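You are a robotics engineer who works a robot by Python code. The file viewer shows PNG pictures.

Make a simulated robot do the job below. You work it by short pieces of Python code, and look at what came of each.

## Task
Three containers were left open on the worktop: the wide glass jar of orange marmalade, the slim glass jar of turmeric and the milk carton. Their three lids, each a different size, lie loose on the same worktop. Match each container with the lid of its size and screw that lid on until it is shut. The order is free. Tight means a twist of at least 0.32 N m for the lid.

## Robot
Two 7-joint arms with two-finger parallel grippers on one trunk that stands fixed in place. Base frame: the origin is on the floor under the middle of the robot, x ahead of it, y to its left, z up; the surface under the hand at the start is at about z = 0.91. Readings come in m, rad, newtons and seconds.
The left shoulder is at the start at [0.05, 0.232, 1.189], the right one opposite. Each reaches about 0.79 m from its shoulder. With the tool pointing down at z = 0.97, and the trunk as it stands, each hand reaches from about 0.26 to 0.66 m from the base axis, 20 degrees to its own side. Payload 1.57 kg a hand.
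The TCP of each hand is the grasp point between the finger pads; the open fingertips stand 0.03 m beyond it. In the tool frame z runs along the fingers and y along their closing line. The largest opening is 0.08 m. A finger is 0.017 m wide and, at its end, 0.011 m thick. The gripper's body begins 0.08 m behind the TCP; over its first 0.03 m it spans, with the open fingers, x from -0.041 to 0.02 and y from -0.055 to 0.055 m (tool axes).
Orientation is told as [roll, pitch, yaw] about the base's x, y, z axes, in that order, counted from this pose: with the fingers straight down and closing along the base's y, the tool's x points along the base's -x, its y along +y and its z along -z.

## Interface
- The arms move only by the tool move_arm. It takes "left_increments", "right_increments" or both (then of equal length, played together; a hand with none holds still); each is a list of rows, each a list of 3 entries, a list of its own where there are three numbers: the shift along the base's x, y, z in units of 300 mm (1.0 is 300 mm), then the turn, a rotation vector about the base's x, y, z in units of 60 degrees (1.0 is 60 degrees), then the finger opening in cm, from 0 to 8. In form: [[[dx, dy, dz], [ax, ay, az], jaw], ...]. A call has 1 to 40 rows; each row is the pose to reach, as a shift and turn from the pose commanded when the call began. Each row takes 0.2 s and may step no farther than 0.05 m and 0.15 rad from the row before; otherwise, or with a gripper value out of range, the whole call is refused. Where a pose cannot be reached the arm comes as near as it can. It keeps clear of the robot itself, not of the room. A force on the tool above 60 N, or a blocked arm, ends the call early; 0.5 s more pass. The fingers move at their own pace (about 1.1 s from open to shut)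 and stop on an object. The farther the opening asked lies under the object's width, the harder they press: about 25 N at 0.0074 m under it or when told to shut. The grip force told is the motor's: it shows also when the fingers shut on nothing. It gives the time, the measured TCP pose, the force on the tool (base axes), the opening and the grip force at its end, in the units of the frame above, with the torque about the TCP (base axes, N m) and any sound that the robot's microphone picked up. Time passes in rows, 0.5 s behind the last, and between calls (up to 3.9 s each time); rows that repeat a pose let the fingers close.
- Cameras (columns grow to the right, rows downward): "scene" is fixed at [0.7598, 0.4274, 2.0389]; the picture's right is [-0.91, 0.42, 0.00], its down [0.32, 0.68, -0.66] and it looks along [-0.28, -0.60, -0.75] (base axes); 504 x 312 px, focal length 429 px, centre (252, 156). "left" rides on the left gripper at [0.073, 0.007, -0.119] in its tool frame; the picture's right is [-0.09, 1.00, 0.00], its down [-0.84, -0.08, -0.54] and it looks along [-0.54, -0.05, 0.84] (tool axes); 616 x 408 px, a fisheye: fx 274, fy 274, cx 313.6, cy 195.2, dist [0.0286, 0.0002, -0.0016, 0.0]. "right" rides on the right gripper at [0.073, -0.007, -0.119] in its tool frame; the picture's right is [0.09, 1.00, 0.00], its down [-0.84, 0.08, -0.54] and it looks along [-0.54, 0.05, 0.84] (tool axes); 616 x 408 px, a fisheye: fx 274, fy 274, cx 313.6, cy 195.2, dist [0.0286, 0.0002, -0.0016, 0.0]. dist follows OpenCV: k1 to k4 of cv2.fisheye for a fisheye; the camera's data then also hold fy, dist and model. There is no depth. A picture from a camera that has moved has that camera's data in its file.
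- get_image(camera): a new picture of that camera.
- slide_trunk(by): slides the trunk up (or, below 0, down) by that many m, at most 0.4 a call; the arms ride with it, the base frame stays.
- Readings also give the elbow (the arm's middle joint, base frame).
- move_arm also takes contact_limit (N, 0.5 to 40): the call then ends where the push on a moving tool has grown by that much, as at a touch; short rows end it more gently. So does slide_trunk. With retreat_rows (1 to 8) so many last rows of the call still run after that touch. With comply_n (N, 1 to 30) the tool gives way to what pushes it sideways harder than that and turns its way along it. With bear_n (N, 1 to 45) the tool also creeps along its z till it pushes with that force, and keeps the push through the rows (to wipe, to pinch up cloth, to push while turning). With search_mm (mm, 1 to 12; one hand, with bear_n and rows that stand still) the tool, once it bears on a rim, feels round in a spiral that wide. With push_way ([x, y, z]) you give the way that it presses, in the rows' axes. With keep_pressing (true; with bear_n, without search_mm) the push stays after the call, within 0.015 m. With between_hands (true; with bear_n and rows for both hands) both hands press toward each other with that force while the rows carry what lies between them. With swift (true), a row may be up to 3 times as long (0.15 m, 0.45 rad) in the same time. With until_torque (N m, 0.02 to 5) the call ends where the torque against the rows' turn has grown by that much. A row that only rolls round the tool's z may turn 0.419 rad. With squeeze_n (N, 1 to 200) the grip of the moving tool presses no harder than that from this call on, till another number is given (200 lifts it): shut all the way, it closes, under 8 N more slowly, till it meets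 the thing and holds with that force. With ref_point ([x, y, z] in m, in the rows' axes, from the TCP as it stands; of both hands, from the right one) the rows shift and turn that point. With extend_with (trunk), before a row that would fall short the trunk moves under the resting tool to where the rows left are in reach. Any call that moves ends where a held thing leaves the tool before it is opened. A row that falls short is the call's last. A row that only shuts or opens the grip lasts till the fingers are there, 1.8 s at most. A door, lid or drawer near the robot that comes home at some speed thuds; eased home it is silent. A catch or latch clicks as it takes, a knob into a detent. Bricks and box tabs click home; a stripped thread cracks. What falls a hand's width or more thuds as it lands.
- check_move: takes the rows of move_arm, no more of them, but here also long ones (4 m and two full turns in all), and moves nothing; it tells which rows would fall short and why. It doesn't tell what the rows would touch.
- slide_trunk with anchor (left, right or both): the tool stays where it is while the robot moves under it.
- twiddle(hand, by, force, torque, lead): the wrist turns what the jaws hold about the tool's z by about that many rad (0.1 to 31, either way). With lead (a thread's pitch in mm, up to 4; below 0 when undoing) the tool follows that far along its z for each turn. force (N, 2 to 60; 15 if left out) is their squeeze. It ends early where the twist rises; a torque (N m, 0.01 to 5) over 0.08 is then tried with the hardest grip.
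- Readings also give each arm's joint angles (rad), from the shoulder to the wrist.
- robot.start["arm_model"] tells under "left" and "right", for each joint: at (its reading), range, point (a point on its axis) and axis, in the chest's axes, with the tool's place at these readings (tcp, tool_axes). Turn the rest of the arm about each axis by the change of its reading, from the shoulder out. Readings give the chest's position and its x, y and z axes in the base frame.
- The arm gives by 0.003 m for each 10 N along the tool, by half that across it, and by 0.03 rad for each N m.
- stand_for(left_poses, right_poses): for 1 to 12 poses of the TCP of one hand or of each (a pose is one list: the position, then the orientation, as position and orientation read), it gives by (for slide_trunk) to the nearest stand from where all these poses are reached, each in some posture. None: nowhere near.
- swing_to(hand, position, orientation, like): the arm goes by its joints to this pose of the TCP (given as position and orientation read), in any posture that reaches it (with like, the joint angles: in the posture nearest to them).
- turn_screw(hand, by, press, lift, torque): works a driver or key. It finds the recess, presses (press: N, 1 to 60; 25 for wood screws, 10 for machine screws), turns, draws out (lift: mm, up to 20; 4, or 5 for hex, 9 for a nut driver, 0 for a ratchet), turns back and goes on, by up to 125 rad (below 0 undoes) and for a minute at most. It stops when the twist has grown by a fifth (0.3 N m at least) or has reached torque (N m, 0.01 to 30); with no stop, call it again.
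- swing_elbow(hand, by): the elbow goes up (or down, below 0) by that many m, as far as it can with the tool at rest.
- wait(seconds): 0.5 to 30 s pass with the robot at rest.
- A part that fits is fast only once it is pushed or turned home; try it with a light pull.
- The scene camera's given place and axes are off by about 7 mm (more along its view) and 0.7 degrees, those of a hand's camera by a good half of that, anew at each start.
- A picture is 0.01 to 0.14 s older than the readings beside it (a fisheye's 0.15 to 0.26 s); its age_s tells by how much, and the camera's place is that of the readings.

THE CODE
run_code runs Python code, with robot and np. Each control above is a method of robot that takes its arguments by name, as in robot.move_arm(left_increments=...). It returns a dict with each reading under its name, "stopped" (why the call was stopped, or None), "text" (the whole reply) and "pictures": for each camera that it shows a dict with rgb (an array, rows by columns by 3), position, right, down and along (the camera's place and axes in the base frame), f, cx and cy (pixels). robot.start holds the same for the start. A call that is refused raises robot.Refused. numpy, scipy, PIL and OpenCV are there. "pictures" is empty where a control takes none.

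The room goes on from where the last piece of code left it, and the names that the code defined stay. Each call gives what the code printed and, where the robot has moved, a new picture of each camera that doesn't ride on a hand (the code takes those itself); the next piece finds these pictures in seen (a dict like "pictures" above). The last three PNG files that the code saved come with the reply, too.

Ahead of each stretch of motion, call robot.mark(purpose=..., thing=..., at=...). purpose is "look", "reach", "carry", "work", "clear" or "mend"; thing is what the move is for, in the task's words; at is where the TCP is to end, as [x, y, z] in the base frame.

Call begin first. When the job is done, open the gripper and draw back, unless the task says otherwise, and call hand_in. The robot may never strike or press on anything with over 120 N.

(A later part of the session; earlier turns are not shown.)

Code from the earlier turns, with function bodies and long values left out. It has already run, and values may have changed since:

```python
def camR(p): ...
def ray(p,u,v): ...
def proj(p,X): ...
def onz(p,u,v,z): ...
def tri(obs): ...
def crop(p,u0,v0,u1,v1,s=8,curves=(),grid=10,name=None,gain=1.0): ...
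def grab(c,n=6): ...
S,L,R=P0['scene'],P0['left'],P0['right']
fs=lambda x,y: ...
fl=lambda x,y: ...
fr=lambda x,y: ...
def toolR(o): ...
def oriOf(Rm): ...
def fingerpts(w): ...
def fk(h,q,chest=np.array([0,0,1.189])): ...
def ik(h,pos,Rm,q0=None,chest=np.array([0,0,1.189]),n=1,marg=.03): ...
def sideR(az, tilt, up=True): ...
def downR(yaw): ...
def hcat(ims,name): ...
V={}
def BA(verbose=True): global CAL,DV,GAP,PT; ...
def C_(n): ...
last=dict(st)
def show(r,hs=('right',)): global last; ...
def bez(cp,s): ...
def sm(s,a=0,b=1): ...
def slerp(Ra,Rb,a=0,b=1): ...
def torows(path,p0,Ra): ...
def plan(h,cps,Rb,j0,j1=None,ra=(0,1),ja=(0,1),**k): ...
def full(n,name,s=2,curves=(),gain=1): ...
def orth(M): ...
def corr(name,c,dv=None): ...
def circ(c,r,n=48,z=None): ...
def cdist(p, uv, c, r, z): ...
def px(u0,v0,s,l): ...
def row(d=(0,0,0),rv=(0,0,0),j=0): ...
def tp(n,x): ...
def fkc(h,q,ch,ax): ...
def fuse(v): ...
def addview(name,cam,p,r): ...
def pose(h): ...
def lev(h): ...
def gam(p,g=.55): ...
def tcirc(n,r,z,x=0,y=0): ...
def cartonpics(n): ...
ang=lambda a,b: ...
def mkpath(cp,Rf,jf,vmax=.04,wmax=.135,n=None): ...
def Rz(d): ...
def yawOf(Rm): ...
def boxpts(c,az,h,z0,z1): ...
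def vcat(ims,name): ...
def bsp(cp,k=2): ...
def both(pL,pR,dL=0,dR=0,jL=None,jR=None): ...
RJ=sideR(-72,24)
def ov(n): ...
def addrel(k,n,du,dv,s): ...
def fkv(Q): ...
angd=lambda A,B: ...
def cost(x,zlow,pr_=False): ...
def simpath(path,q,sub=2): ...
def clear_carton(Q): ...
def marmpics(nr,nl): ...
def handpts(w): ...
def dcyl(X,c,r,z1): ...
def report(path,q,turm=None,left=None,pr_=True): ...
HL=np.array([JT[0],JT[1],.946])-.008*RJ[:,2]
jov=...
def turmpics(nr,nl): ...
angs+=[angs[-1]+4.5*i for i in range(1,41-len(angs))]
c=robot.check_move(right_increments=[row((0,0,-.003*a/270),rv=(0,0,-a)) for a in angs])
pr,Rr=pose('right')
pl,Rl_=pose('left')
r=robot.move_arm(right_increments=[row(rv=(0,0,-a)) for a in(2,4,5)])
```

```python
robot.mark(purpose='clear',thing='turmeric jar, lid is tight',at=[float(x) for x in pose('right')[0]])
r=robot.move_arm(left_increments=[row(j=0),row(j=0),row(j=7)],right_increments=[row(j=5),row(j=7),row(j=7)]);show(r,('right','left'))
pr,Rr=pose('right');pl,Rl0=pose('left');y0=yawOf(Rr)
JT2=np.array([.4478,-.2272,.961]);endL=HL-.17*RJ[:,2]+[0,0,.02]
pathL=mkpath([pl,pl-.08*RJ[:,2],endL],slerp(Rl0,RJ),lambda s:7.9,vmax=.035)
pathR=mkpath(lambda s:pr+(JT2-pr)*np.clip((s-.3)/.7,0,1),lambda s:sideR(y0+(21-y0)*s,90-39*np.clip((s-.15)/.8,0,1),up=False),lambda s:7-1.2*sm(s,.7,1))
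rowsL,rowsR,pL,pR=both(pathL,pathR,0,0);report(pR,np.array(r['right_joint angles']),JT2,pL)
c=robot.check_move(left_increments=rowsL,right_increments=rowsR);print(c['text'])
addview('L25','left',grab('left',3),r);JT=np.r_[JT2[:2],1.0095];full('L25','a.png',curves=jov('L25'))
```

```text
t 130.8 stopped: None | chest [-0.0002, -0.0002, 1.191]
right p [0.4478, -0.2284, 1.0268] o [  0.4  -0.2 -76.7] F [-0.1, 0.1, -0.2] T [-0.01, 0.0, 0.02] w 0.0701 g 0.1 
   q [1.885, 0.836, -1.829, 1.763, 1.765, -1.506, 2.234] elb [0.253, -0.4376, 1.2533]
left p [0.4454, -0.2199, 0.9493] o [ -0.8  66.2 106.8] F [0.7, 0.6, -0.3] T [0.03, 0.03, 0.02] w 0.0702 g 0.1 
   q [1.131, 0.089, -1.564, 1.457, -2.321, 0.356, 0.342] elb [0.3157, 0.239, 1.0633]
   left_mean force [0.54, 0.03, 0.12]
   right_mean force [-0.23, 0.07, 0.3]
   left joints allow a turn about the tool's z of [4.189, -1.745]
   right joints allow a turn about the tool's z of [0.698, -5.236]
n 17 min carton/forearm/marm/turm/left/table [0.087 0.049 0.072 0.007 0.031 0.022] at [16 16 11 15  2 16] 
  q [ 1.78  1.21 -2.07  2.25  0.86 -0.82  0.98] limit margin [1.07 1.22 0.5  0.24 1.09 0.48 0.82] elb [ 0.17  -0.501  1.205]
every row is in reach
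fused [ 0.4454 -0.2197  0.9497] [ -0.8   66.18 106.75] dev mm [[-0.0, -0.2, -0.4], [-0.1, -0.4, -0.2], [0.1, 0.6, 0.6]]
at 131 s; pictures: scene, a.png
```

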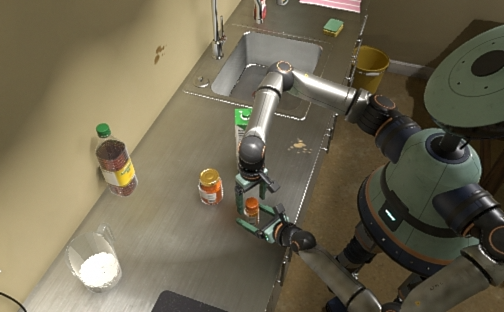

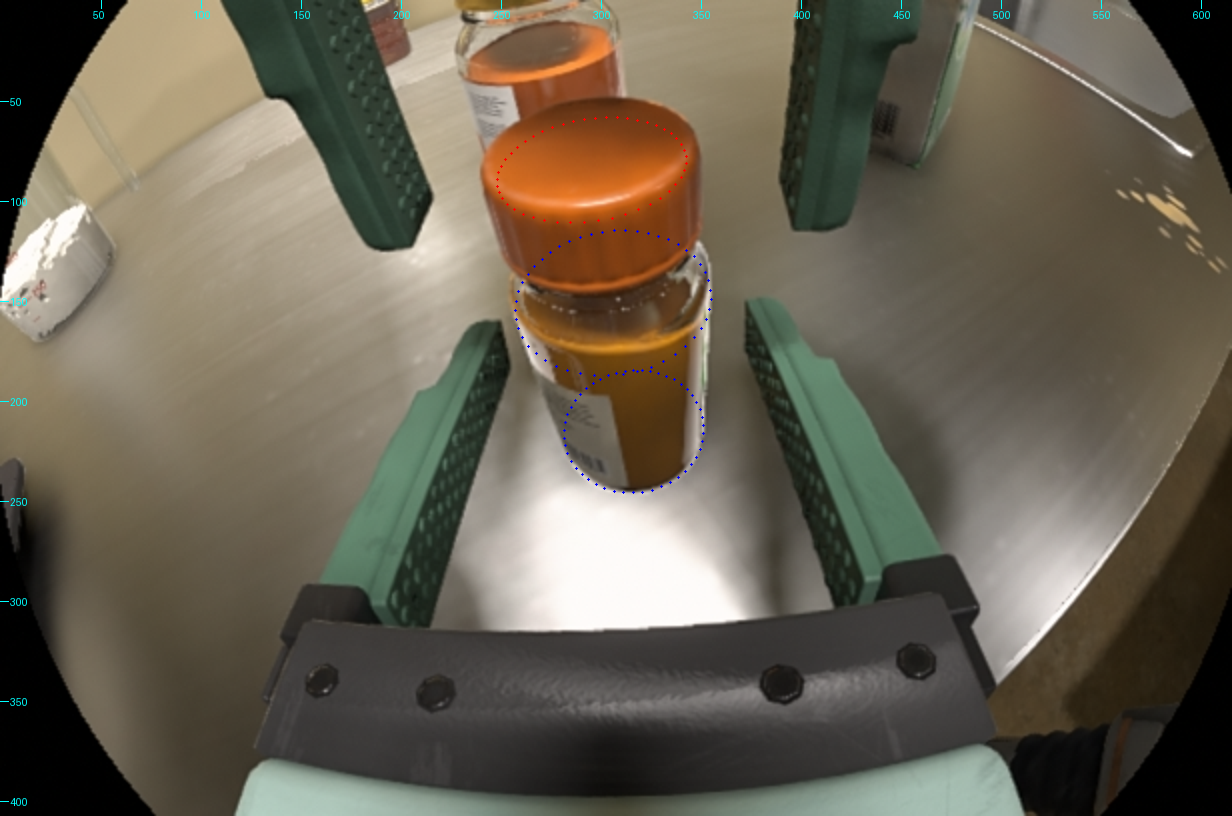

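```python
robot.mark(purpose='reach',thing='turmeric jar, to put it back',at=[float(x) for x in JT2])
r=robot.move_arm(left_increments=rowsL,right_increments=rowsR);show(r,('right','left'))
pr,Rr=pose('right');off=(JT2-pr)@Rr[:,1];print(pr,'off',off)
if r['stopped'] is None and abs(off)<.005:
    d=Rr[:,1]*off*.7
    r=robot.move_arm(right_increments=[row(d,j=5.2),row(d,j=0)] if abs(off)>.0012 else [row(j=0)]);show(r)
    addview('L26','left',grab('left',3),r);addview('R38','right',grab('right',3),r)
    full('L26','a.png');full('R38','b.png',gain=1.4)
    pr,Rr=pose('right');TB=np.array([.706,-.296,pr[2]])
    path4=mkpath([pr,pr+[.04,0,.06],TB+[-.01,.012,.055],TB+[0,0,.006]],slerp(Rr,Rz(-29)@Rr,.05,.6),lambda s:0,vmax=.03);report(path4,np.array(last['right_joint angles']),None,[(endL,RJ,8)])
    rows=torows(path4,pr,Rr);print(robot.check_move(right_increments=rows)['text'])
```

```text
t 134.4 stopped: None | chest [-0.0008, -0.0006, 1.1887]
right p [0.4484, -0.227, 0.9614] o [ -0.1 -38.9  20.6] F [-0.2, -0.9, -0.2] T [-0.01, -0.01, 0.02] w 0.058 g 0.1 
   q [1.782, 1.206, -2.061, 2.255, 0.869, -0.826, 0.979] elb [0.1705, -0.5016, 1.205]
left p [0.3997, -0.073, 1.0366] o [ -0.3  65.9 107.4] F [0.2, -0.9, -0.7] T [0.01, -0.01, 0.0] w 0.0792 g 0.1 
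   q [1.253, 0.635, -1.47, 2.108, -2.203, 0.506, 0.4] elb [0.2868, 0.39, 1.1169]
   left joints allow a turn about the tool's z of [4.189, -3.316]
   right joints allow a turn about the tool's z of [2.094, -4.189]
[ 0.448  -0.2274  0.9612] off 0.00024068250378352847
t 135.6 stopped: None | chest [-0.0008, -0.0005, 1.1887]
right p [0.4483, -0.2265, 0.9617] o [ -0.1 -38.9  20.6] F [-0.7, 0.6, 0.2] T [0.02, -0.02, 0.0] w 0.0416 g 25.0 
   q [1.782, 1.206, -2.059, 2.255, 0.869, -0.827, 0.981] elb [0.1705, -0.5016, 1.205]
   left_mean force [-0.18, -0.15, 0.29]
   right_mean force [-0.03, 0.1, 0.16]
   right joints allow a turn about the tool's z of [2.094, -4.189]
fused [ 0.3987 -0.0728  1.0371] [ -0.31  66.01 107.41] dev mm [[1.0, -0.2, -0.5], [-1.3, -0.4, 0.2], [0.3, 0.6, 0.3]]
fused [ 0.448  -0.2271  0.9617] [ -0.   -38.92  20.62] dev mm [[0.3, 0.6, 0.0], [-0.4, -0.3, 1.1], [0.1, -0.2, -1.1]]
n 13 min carton/forearm/marm/turm/left/table [0.086 0.02  0.039 1.    0.081 0.029] at [ 0 12 12  0  0 12] 
  q [ 1.61  0.54 -1.91  0.98  1.3  -0.79  0.8 ] limit margin [1.13 0.94 0.51 0.28 1.56 1.03 1.85] elb [ 0.312 -0.368  1.194]
every row is in reach
at 136 s; pictures: scene, a.png, b.png
```

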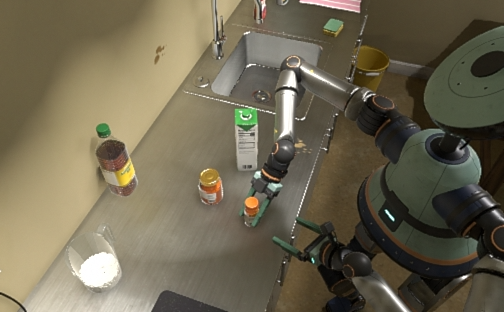

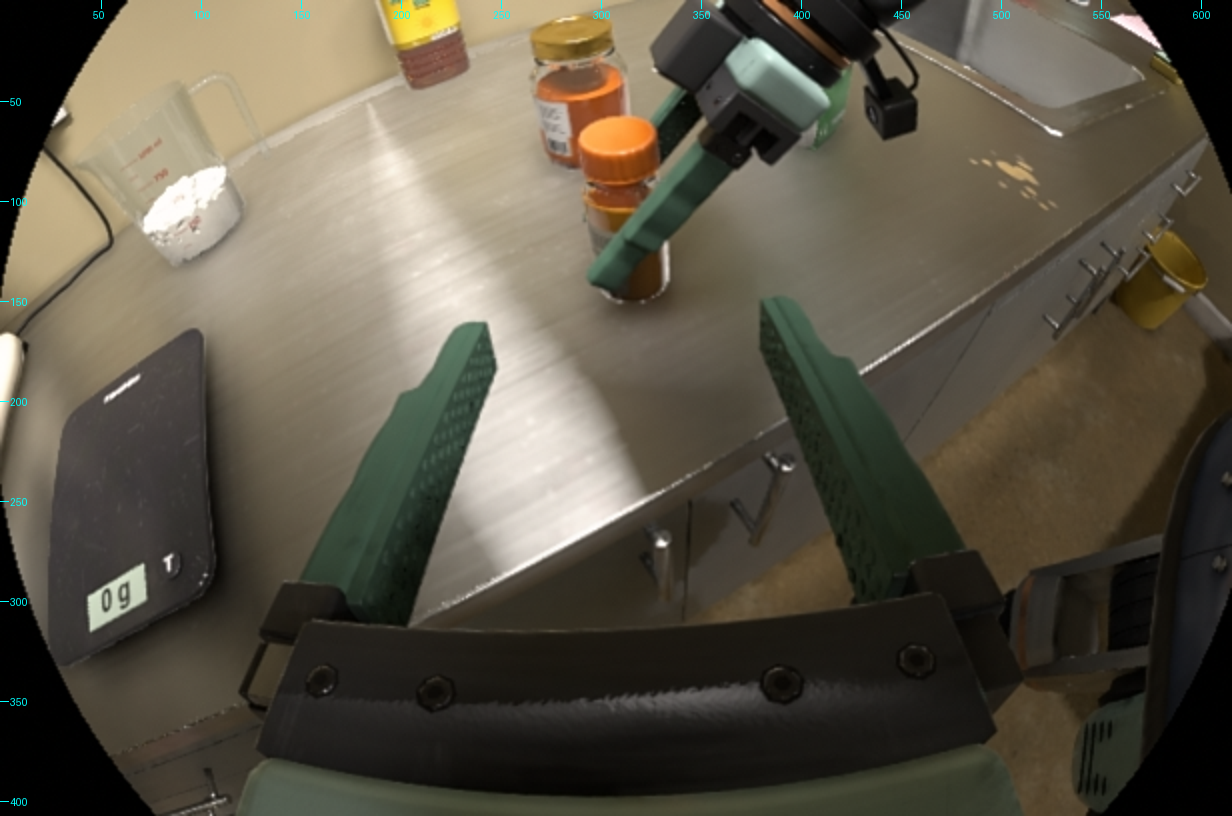

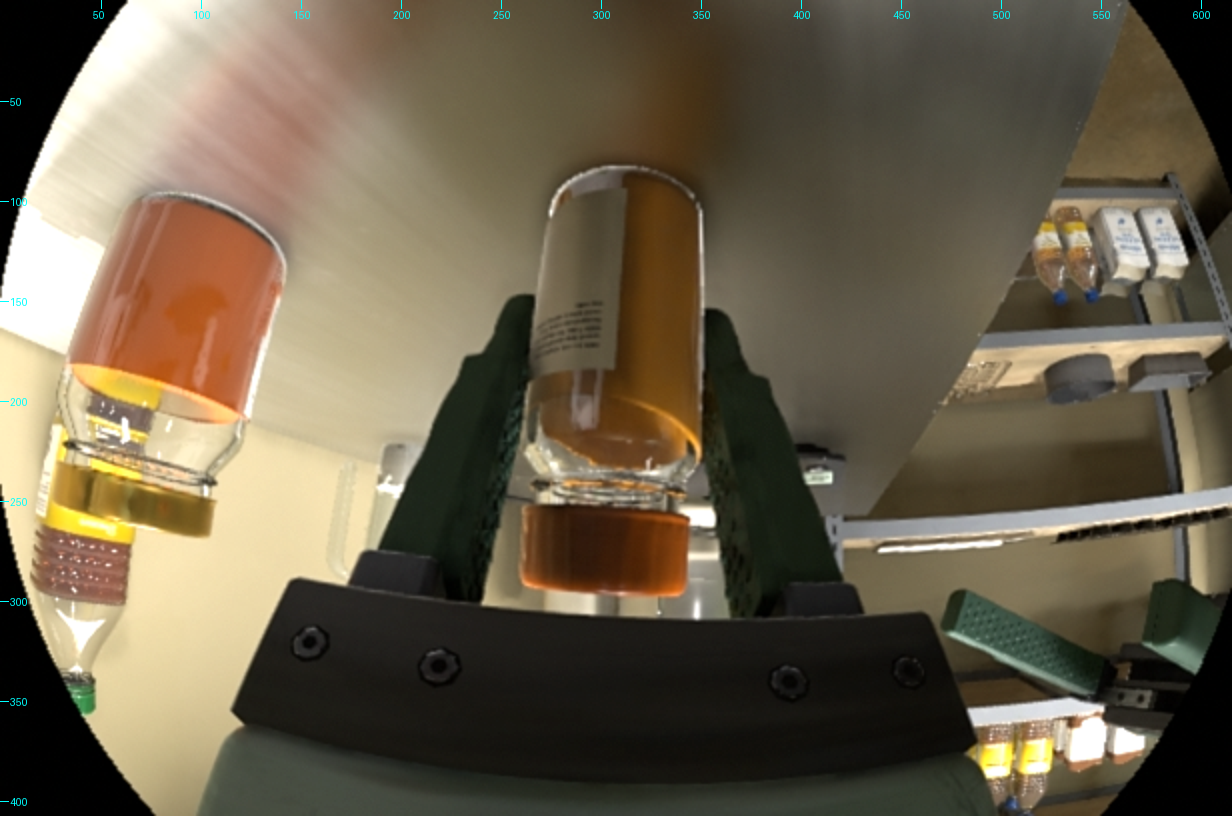

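```python
TB=np.array([.713,-.289,pr[2]])
path4=mkpath([pr,pr+[.04,0,.06],TB+[-.01,.012,.055],TB+[0,0,.007]],slerp(Rr,Rz(-29)@Rr,.05,.6),lambda s:0,vmax=.03);report(path4,np.array(last['right_joint angles']),None,[(endL,RJ,8)])
rows=torows(path4,pr,Rr);c=robot.check_move(right_increments=rows);print(c['text'])
if 'every row' in c['text']:
    robot.mark(purpose='carry',thing='turmeric jar back to its place',at=[float(x) for x in TB])
    r=robot.move_arm(right_increments=rows);show(r)
    if r['stopped'] is None:
        gap=pose('right')[0][2]-TB[2];print('gap',gap)
        r=robot.move_arm(right_increments=[row((0,0,-z)) for z in np.arange(max(gap-.003,.001),gap+.005,.001)],contact_limit=2.5);show(r)
    addview('L27','left',grab('left',3),r);addview('R39','right',grab('right',3),r)
    full('L27','a.png');full('R39','b.png',gain=1.4)
```

```text
n 13 min carton/forearm/marm/turm/left/table [0.086 0.026 0.047 1.    0.081 0.03 ] at [ 0 12  6  0  0 12] 
  q [ 1.6   0.5  -1.9   0.92  1.32 -0.79  0.77] limit margin [1.13 0.9  0.51 0.28 1.54 1.03 1.85] elb [ 0.317 -0.358  1.192]
every row is in reach
t 138.6 stopped: None | chest [0.0, 0.0019, 1.1901]
right p [0.7118, -0.2891, 0.9685] o [ -0.1 -38.9  -7.8] F [0.6, -0.5, -2.3] T [0.01, -0.02, 0.04] w 0.0416 g 24.9 
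   q [1.595, 0.513, -1.876, 0.934, 1.3, -0.798, 0.768] elb [0.3157, -0.36, 1.1908]
   right joints allow a turn about the tool's z of [2.269, -3.665]
gap 0.006521719629642764
t 140.6 stopped: stopped in row 8 (right hand): the force on the tool changed by as much as was asked; the commanded pose now lies on the row's line, as far along as the tool got | chest [-0.0002, 0.0019, 1.1901]
right p [0.7124, -0.2887, 0.9616] o [ -0.1 -38.9  -7.8] F [-0.5, -0.8, -0.2] T [0.0, 0.05, 0.0] w 0.0416 g 24.8 
   q [1.58, 0.508, -1.871, 0.925, 1.292, -0.787, 0.768] elb [0.3162, -0.3615, 1.1876]
   right joints allow a turn about the tool's z of [2.269, -3.665]
   stopped in row 8 (right hand) the force on the tool changed by as much as was asked; the commanded pose now lies on the row's line, as far along as the tool got
fused [ 0.3988 -0.072   1.037 ] [ -0.27  66.03 107.45] dev mm [[0.9, -1.0, -0.5], [-1.0, 1.2, 0.2], [0.1, -0.2, 0.3]]
fused [ 0.7123 -0.2875  0.9621] [ -0.05 -38.98  -7.81] dev mm [[0.1, -1.2, -0.5], [-0.2, 1.6, 0.0], [0.1, -0.4, 0.4]]
at 141 s; pictures: scene, a.png, b.png
```

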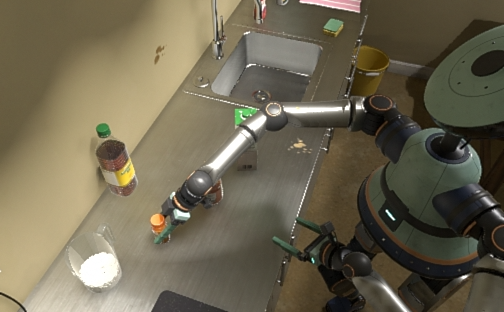

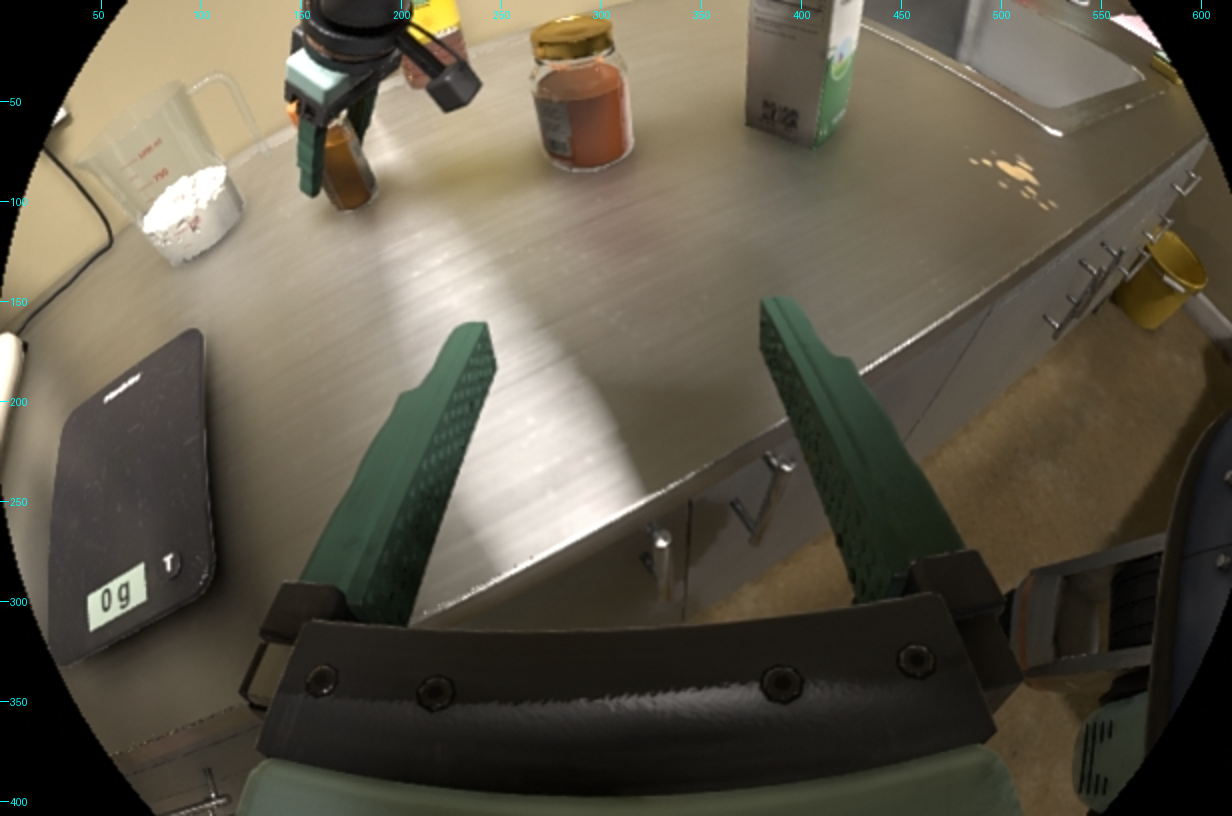

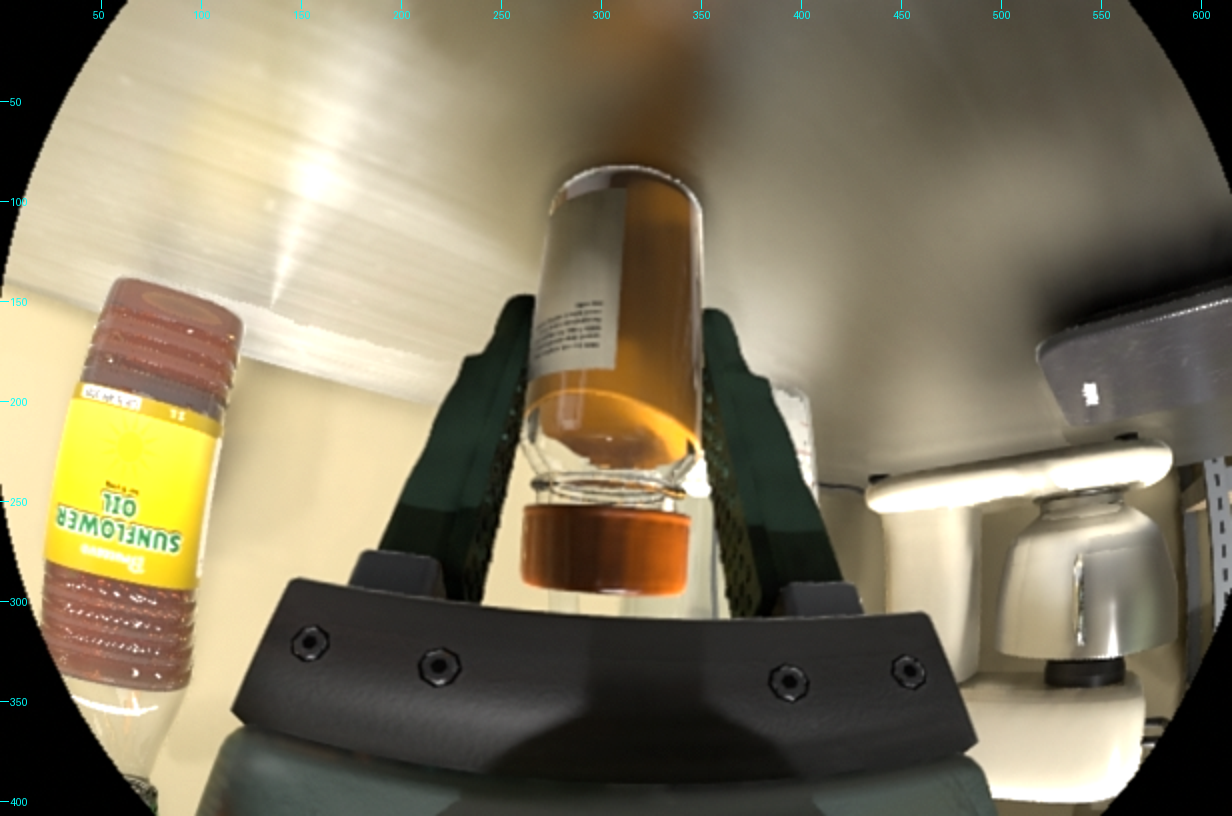

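```python
pr,Rr=pose('right');endR=np.array([.56,-.27,1.19])
path5=mkpath([pr,pr-.12*Rr[:,2],endR],lambda s:Rr,lambda s:7.9);report(path5,np.array(last['right_joint angles']),pr,[(endL,RJ,8)])
rows=torows(path5,pr,Rr);c=robot.check_move(right_increments=rows);print(c['text'])
if 'every row' in c['text']:
    robot.mark(purpose='clear',thing='turmeric jar',at=[float(x) for x in endR])
    r=robot.move_arm(right_increments=[row(j=7.9)]);show(r)
    if r['right_grip_width']>.07:
        r=robot.move_arm(right_increments=rows);show(r,('right','left'))
addview('L28','left',grab('left',3),r);addview('R40','right',grab('right',3),r);ps=grab('scene',3)
hcat([crop(S,50,90,320,312,3,grid=50),crop(ps,50,90,320,312,3,grid=50)],'a.png')
full('L28','b.png');full('R40','c.png')
```

```text
n 10 min carton/forearm/marm/turm/left/table [0.153 0.021 0.046 0.017 0.172 0.033] at [5 0 1 1 2 0] 
  q [ 2.13  0.87 -1.78  1.69  1.4  -1.36  0.97] limit margin [0.84 0.94 0.68 0.82 1.46 0.65 2.02] elb [ 0.226 -0.444  1.295]
every row is in reach
t 141.6 stopped: None | chest [-0.0002, 0.0019, 1.1901]
right p [0.7124, -0.2887, 0.9615] o [ -0.1 -38.9  -7.8] F [0.0, 0.3, -0.1] T [0.04, 0.01, 0.01] w 0.0784 g 0.1 
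   q [1.58, 0.508, -1.871, 0.925, 1.292, -0.787, 0.77] elb [0.3162, -0.3615, 1.1876]
   left_mean force [-0.01, -0.17, -0.13]
   right_mean force [-0.05, 0.07, -0.1]
   right joints allow a turn about the tool's z of [2.269, -3.665]
t 144.0 stopped: None | chest [-0.0002, 0.0018, 1.1903]
right p [0.56, -0.2722, 1.1903] o [ -0.1 -38.9  -7.8] F [-0.3, 0.8, -0.7] T [0.01, -0.04, 0.0] w 0.0784 g 0.0 
   q [2.122, 0.874, -1.77, 1.698, 1.391, -1.356, 0.97] elb [0.2281, -0.4474, 1.2955]
left p [0.3997, -0.073, 1.0365] o [ -0.3  65.9 107.4] F [0.2, 0.3, 0.6] T [-0.01, -0.03, -0.02] w 0.0792 g 0.1 
   q [1.248, 0.635, -1.471, 2.105, -2.208, 0.503, 0.398] elb [0.2868, 0.39, 1.1169]
   right joints allow a turn about the tool's z of [2.094, -4.014]
fused [ 0.3992 -0.072   1.037 ] [ -0.36  66.02 107.39] dev mm [[0.5, -1.0, -0.5], [-0.5, 1.3, 0.1], [-0.1, -0.2, 0.4]]
fused [ 0.5603 -0.2711  1.1893] [ -0.11 -38.92  -7.81] dev mm [[-0.3, -1.1, 1.0], [-0.4, 1.2, -0.1], [0.7, -0.1, -0.9]]
at 144 s; pictures: scene, a.png, b.png, c.png
```

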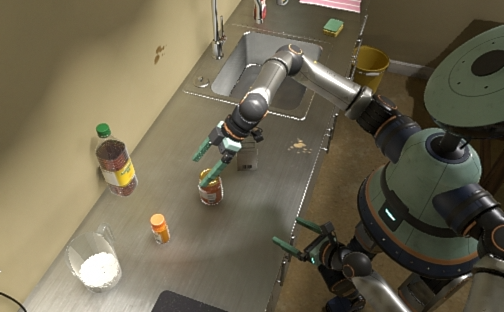

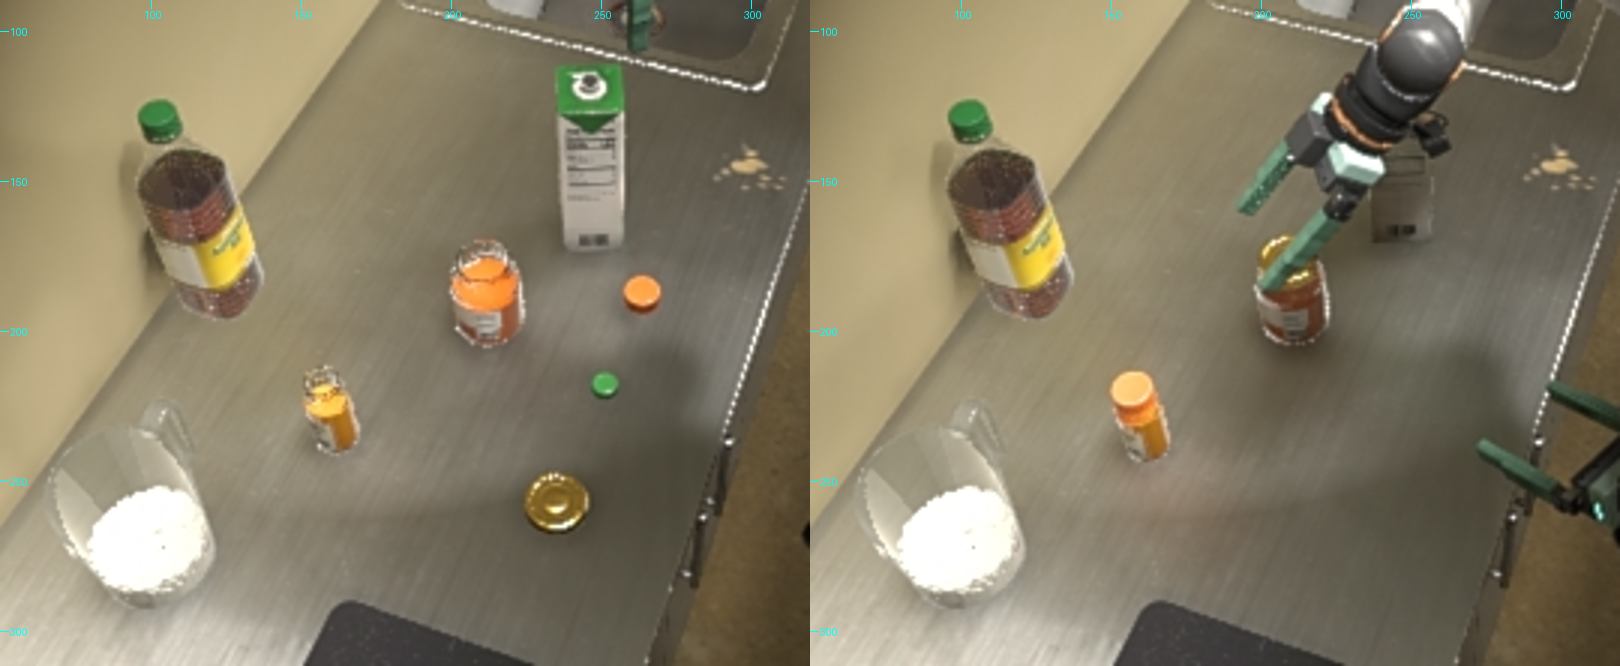

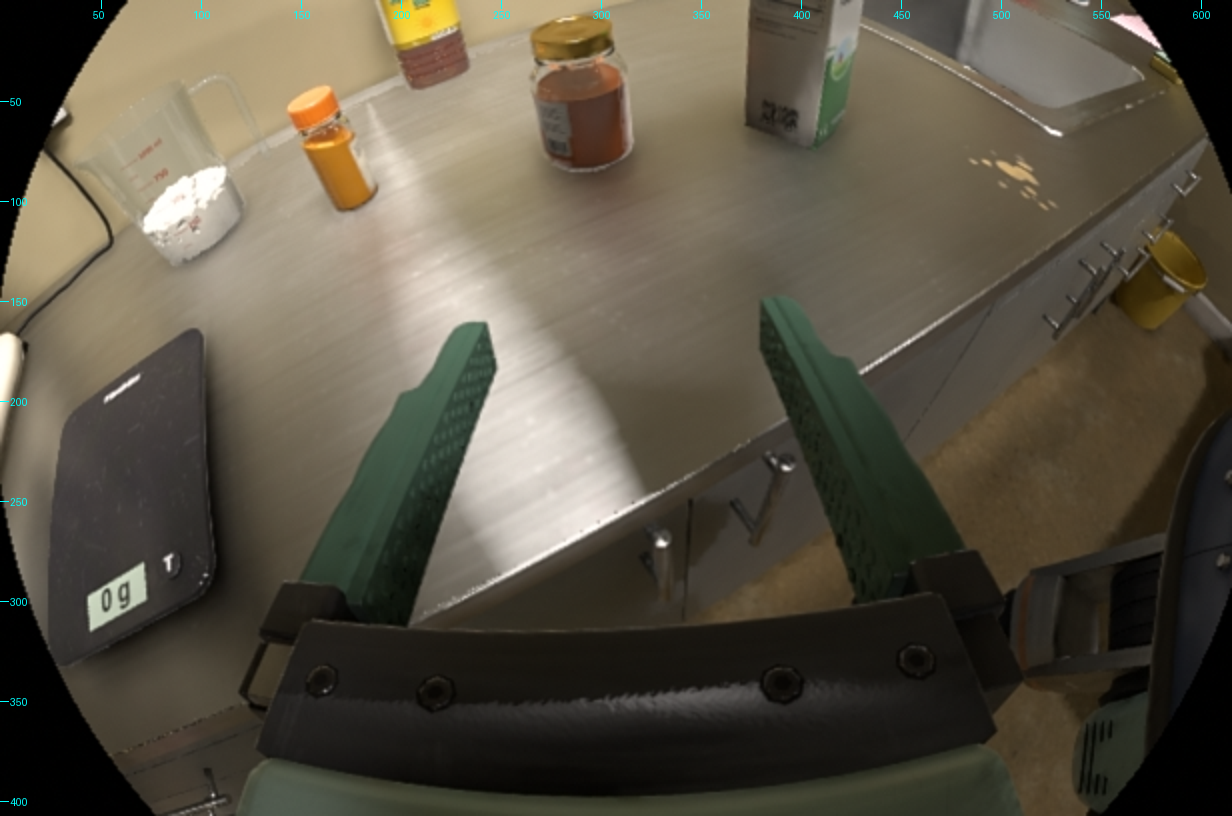

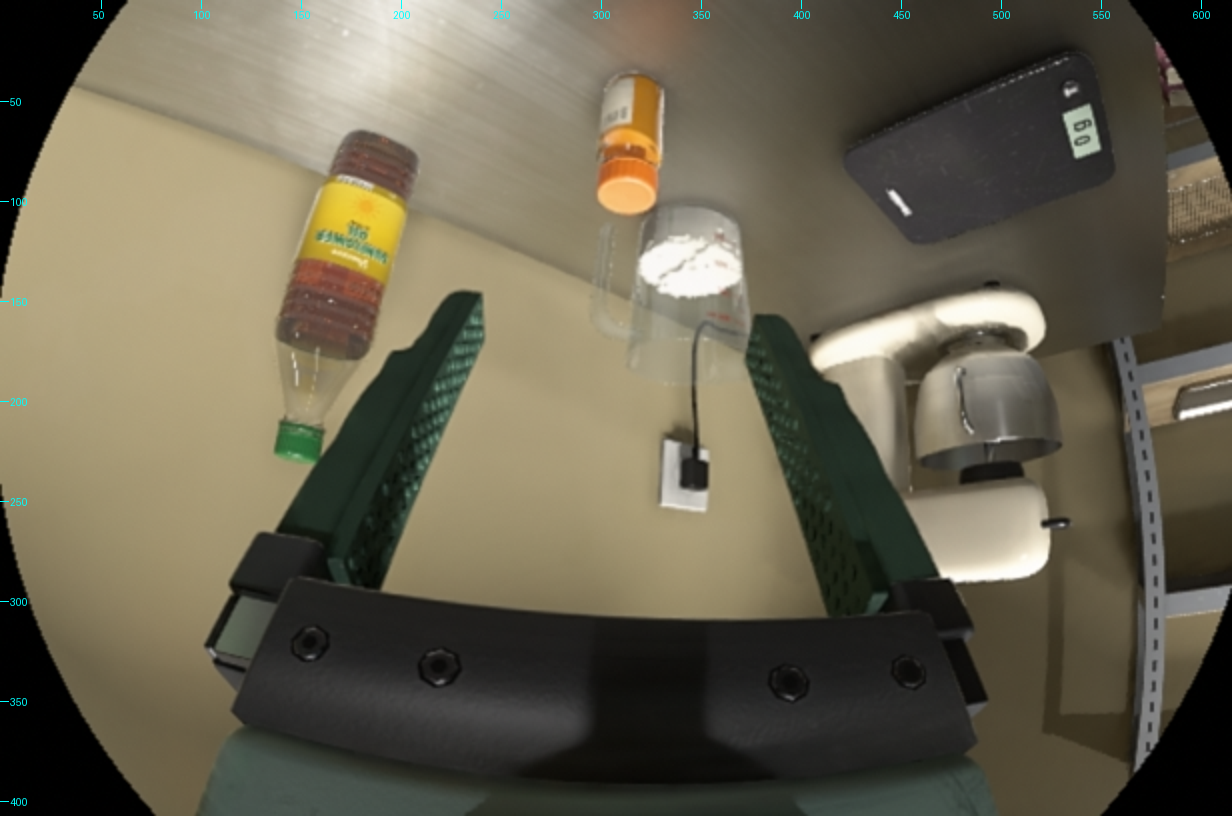

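Request:
hand_in()

```text
Handed in.
```

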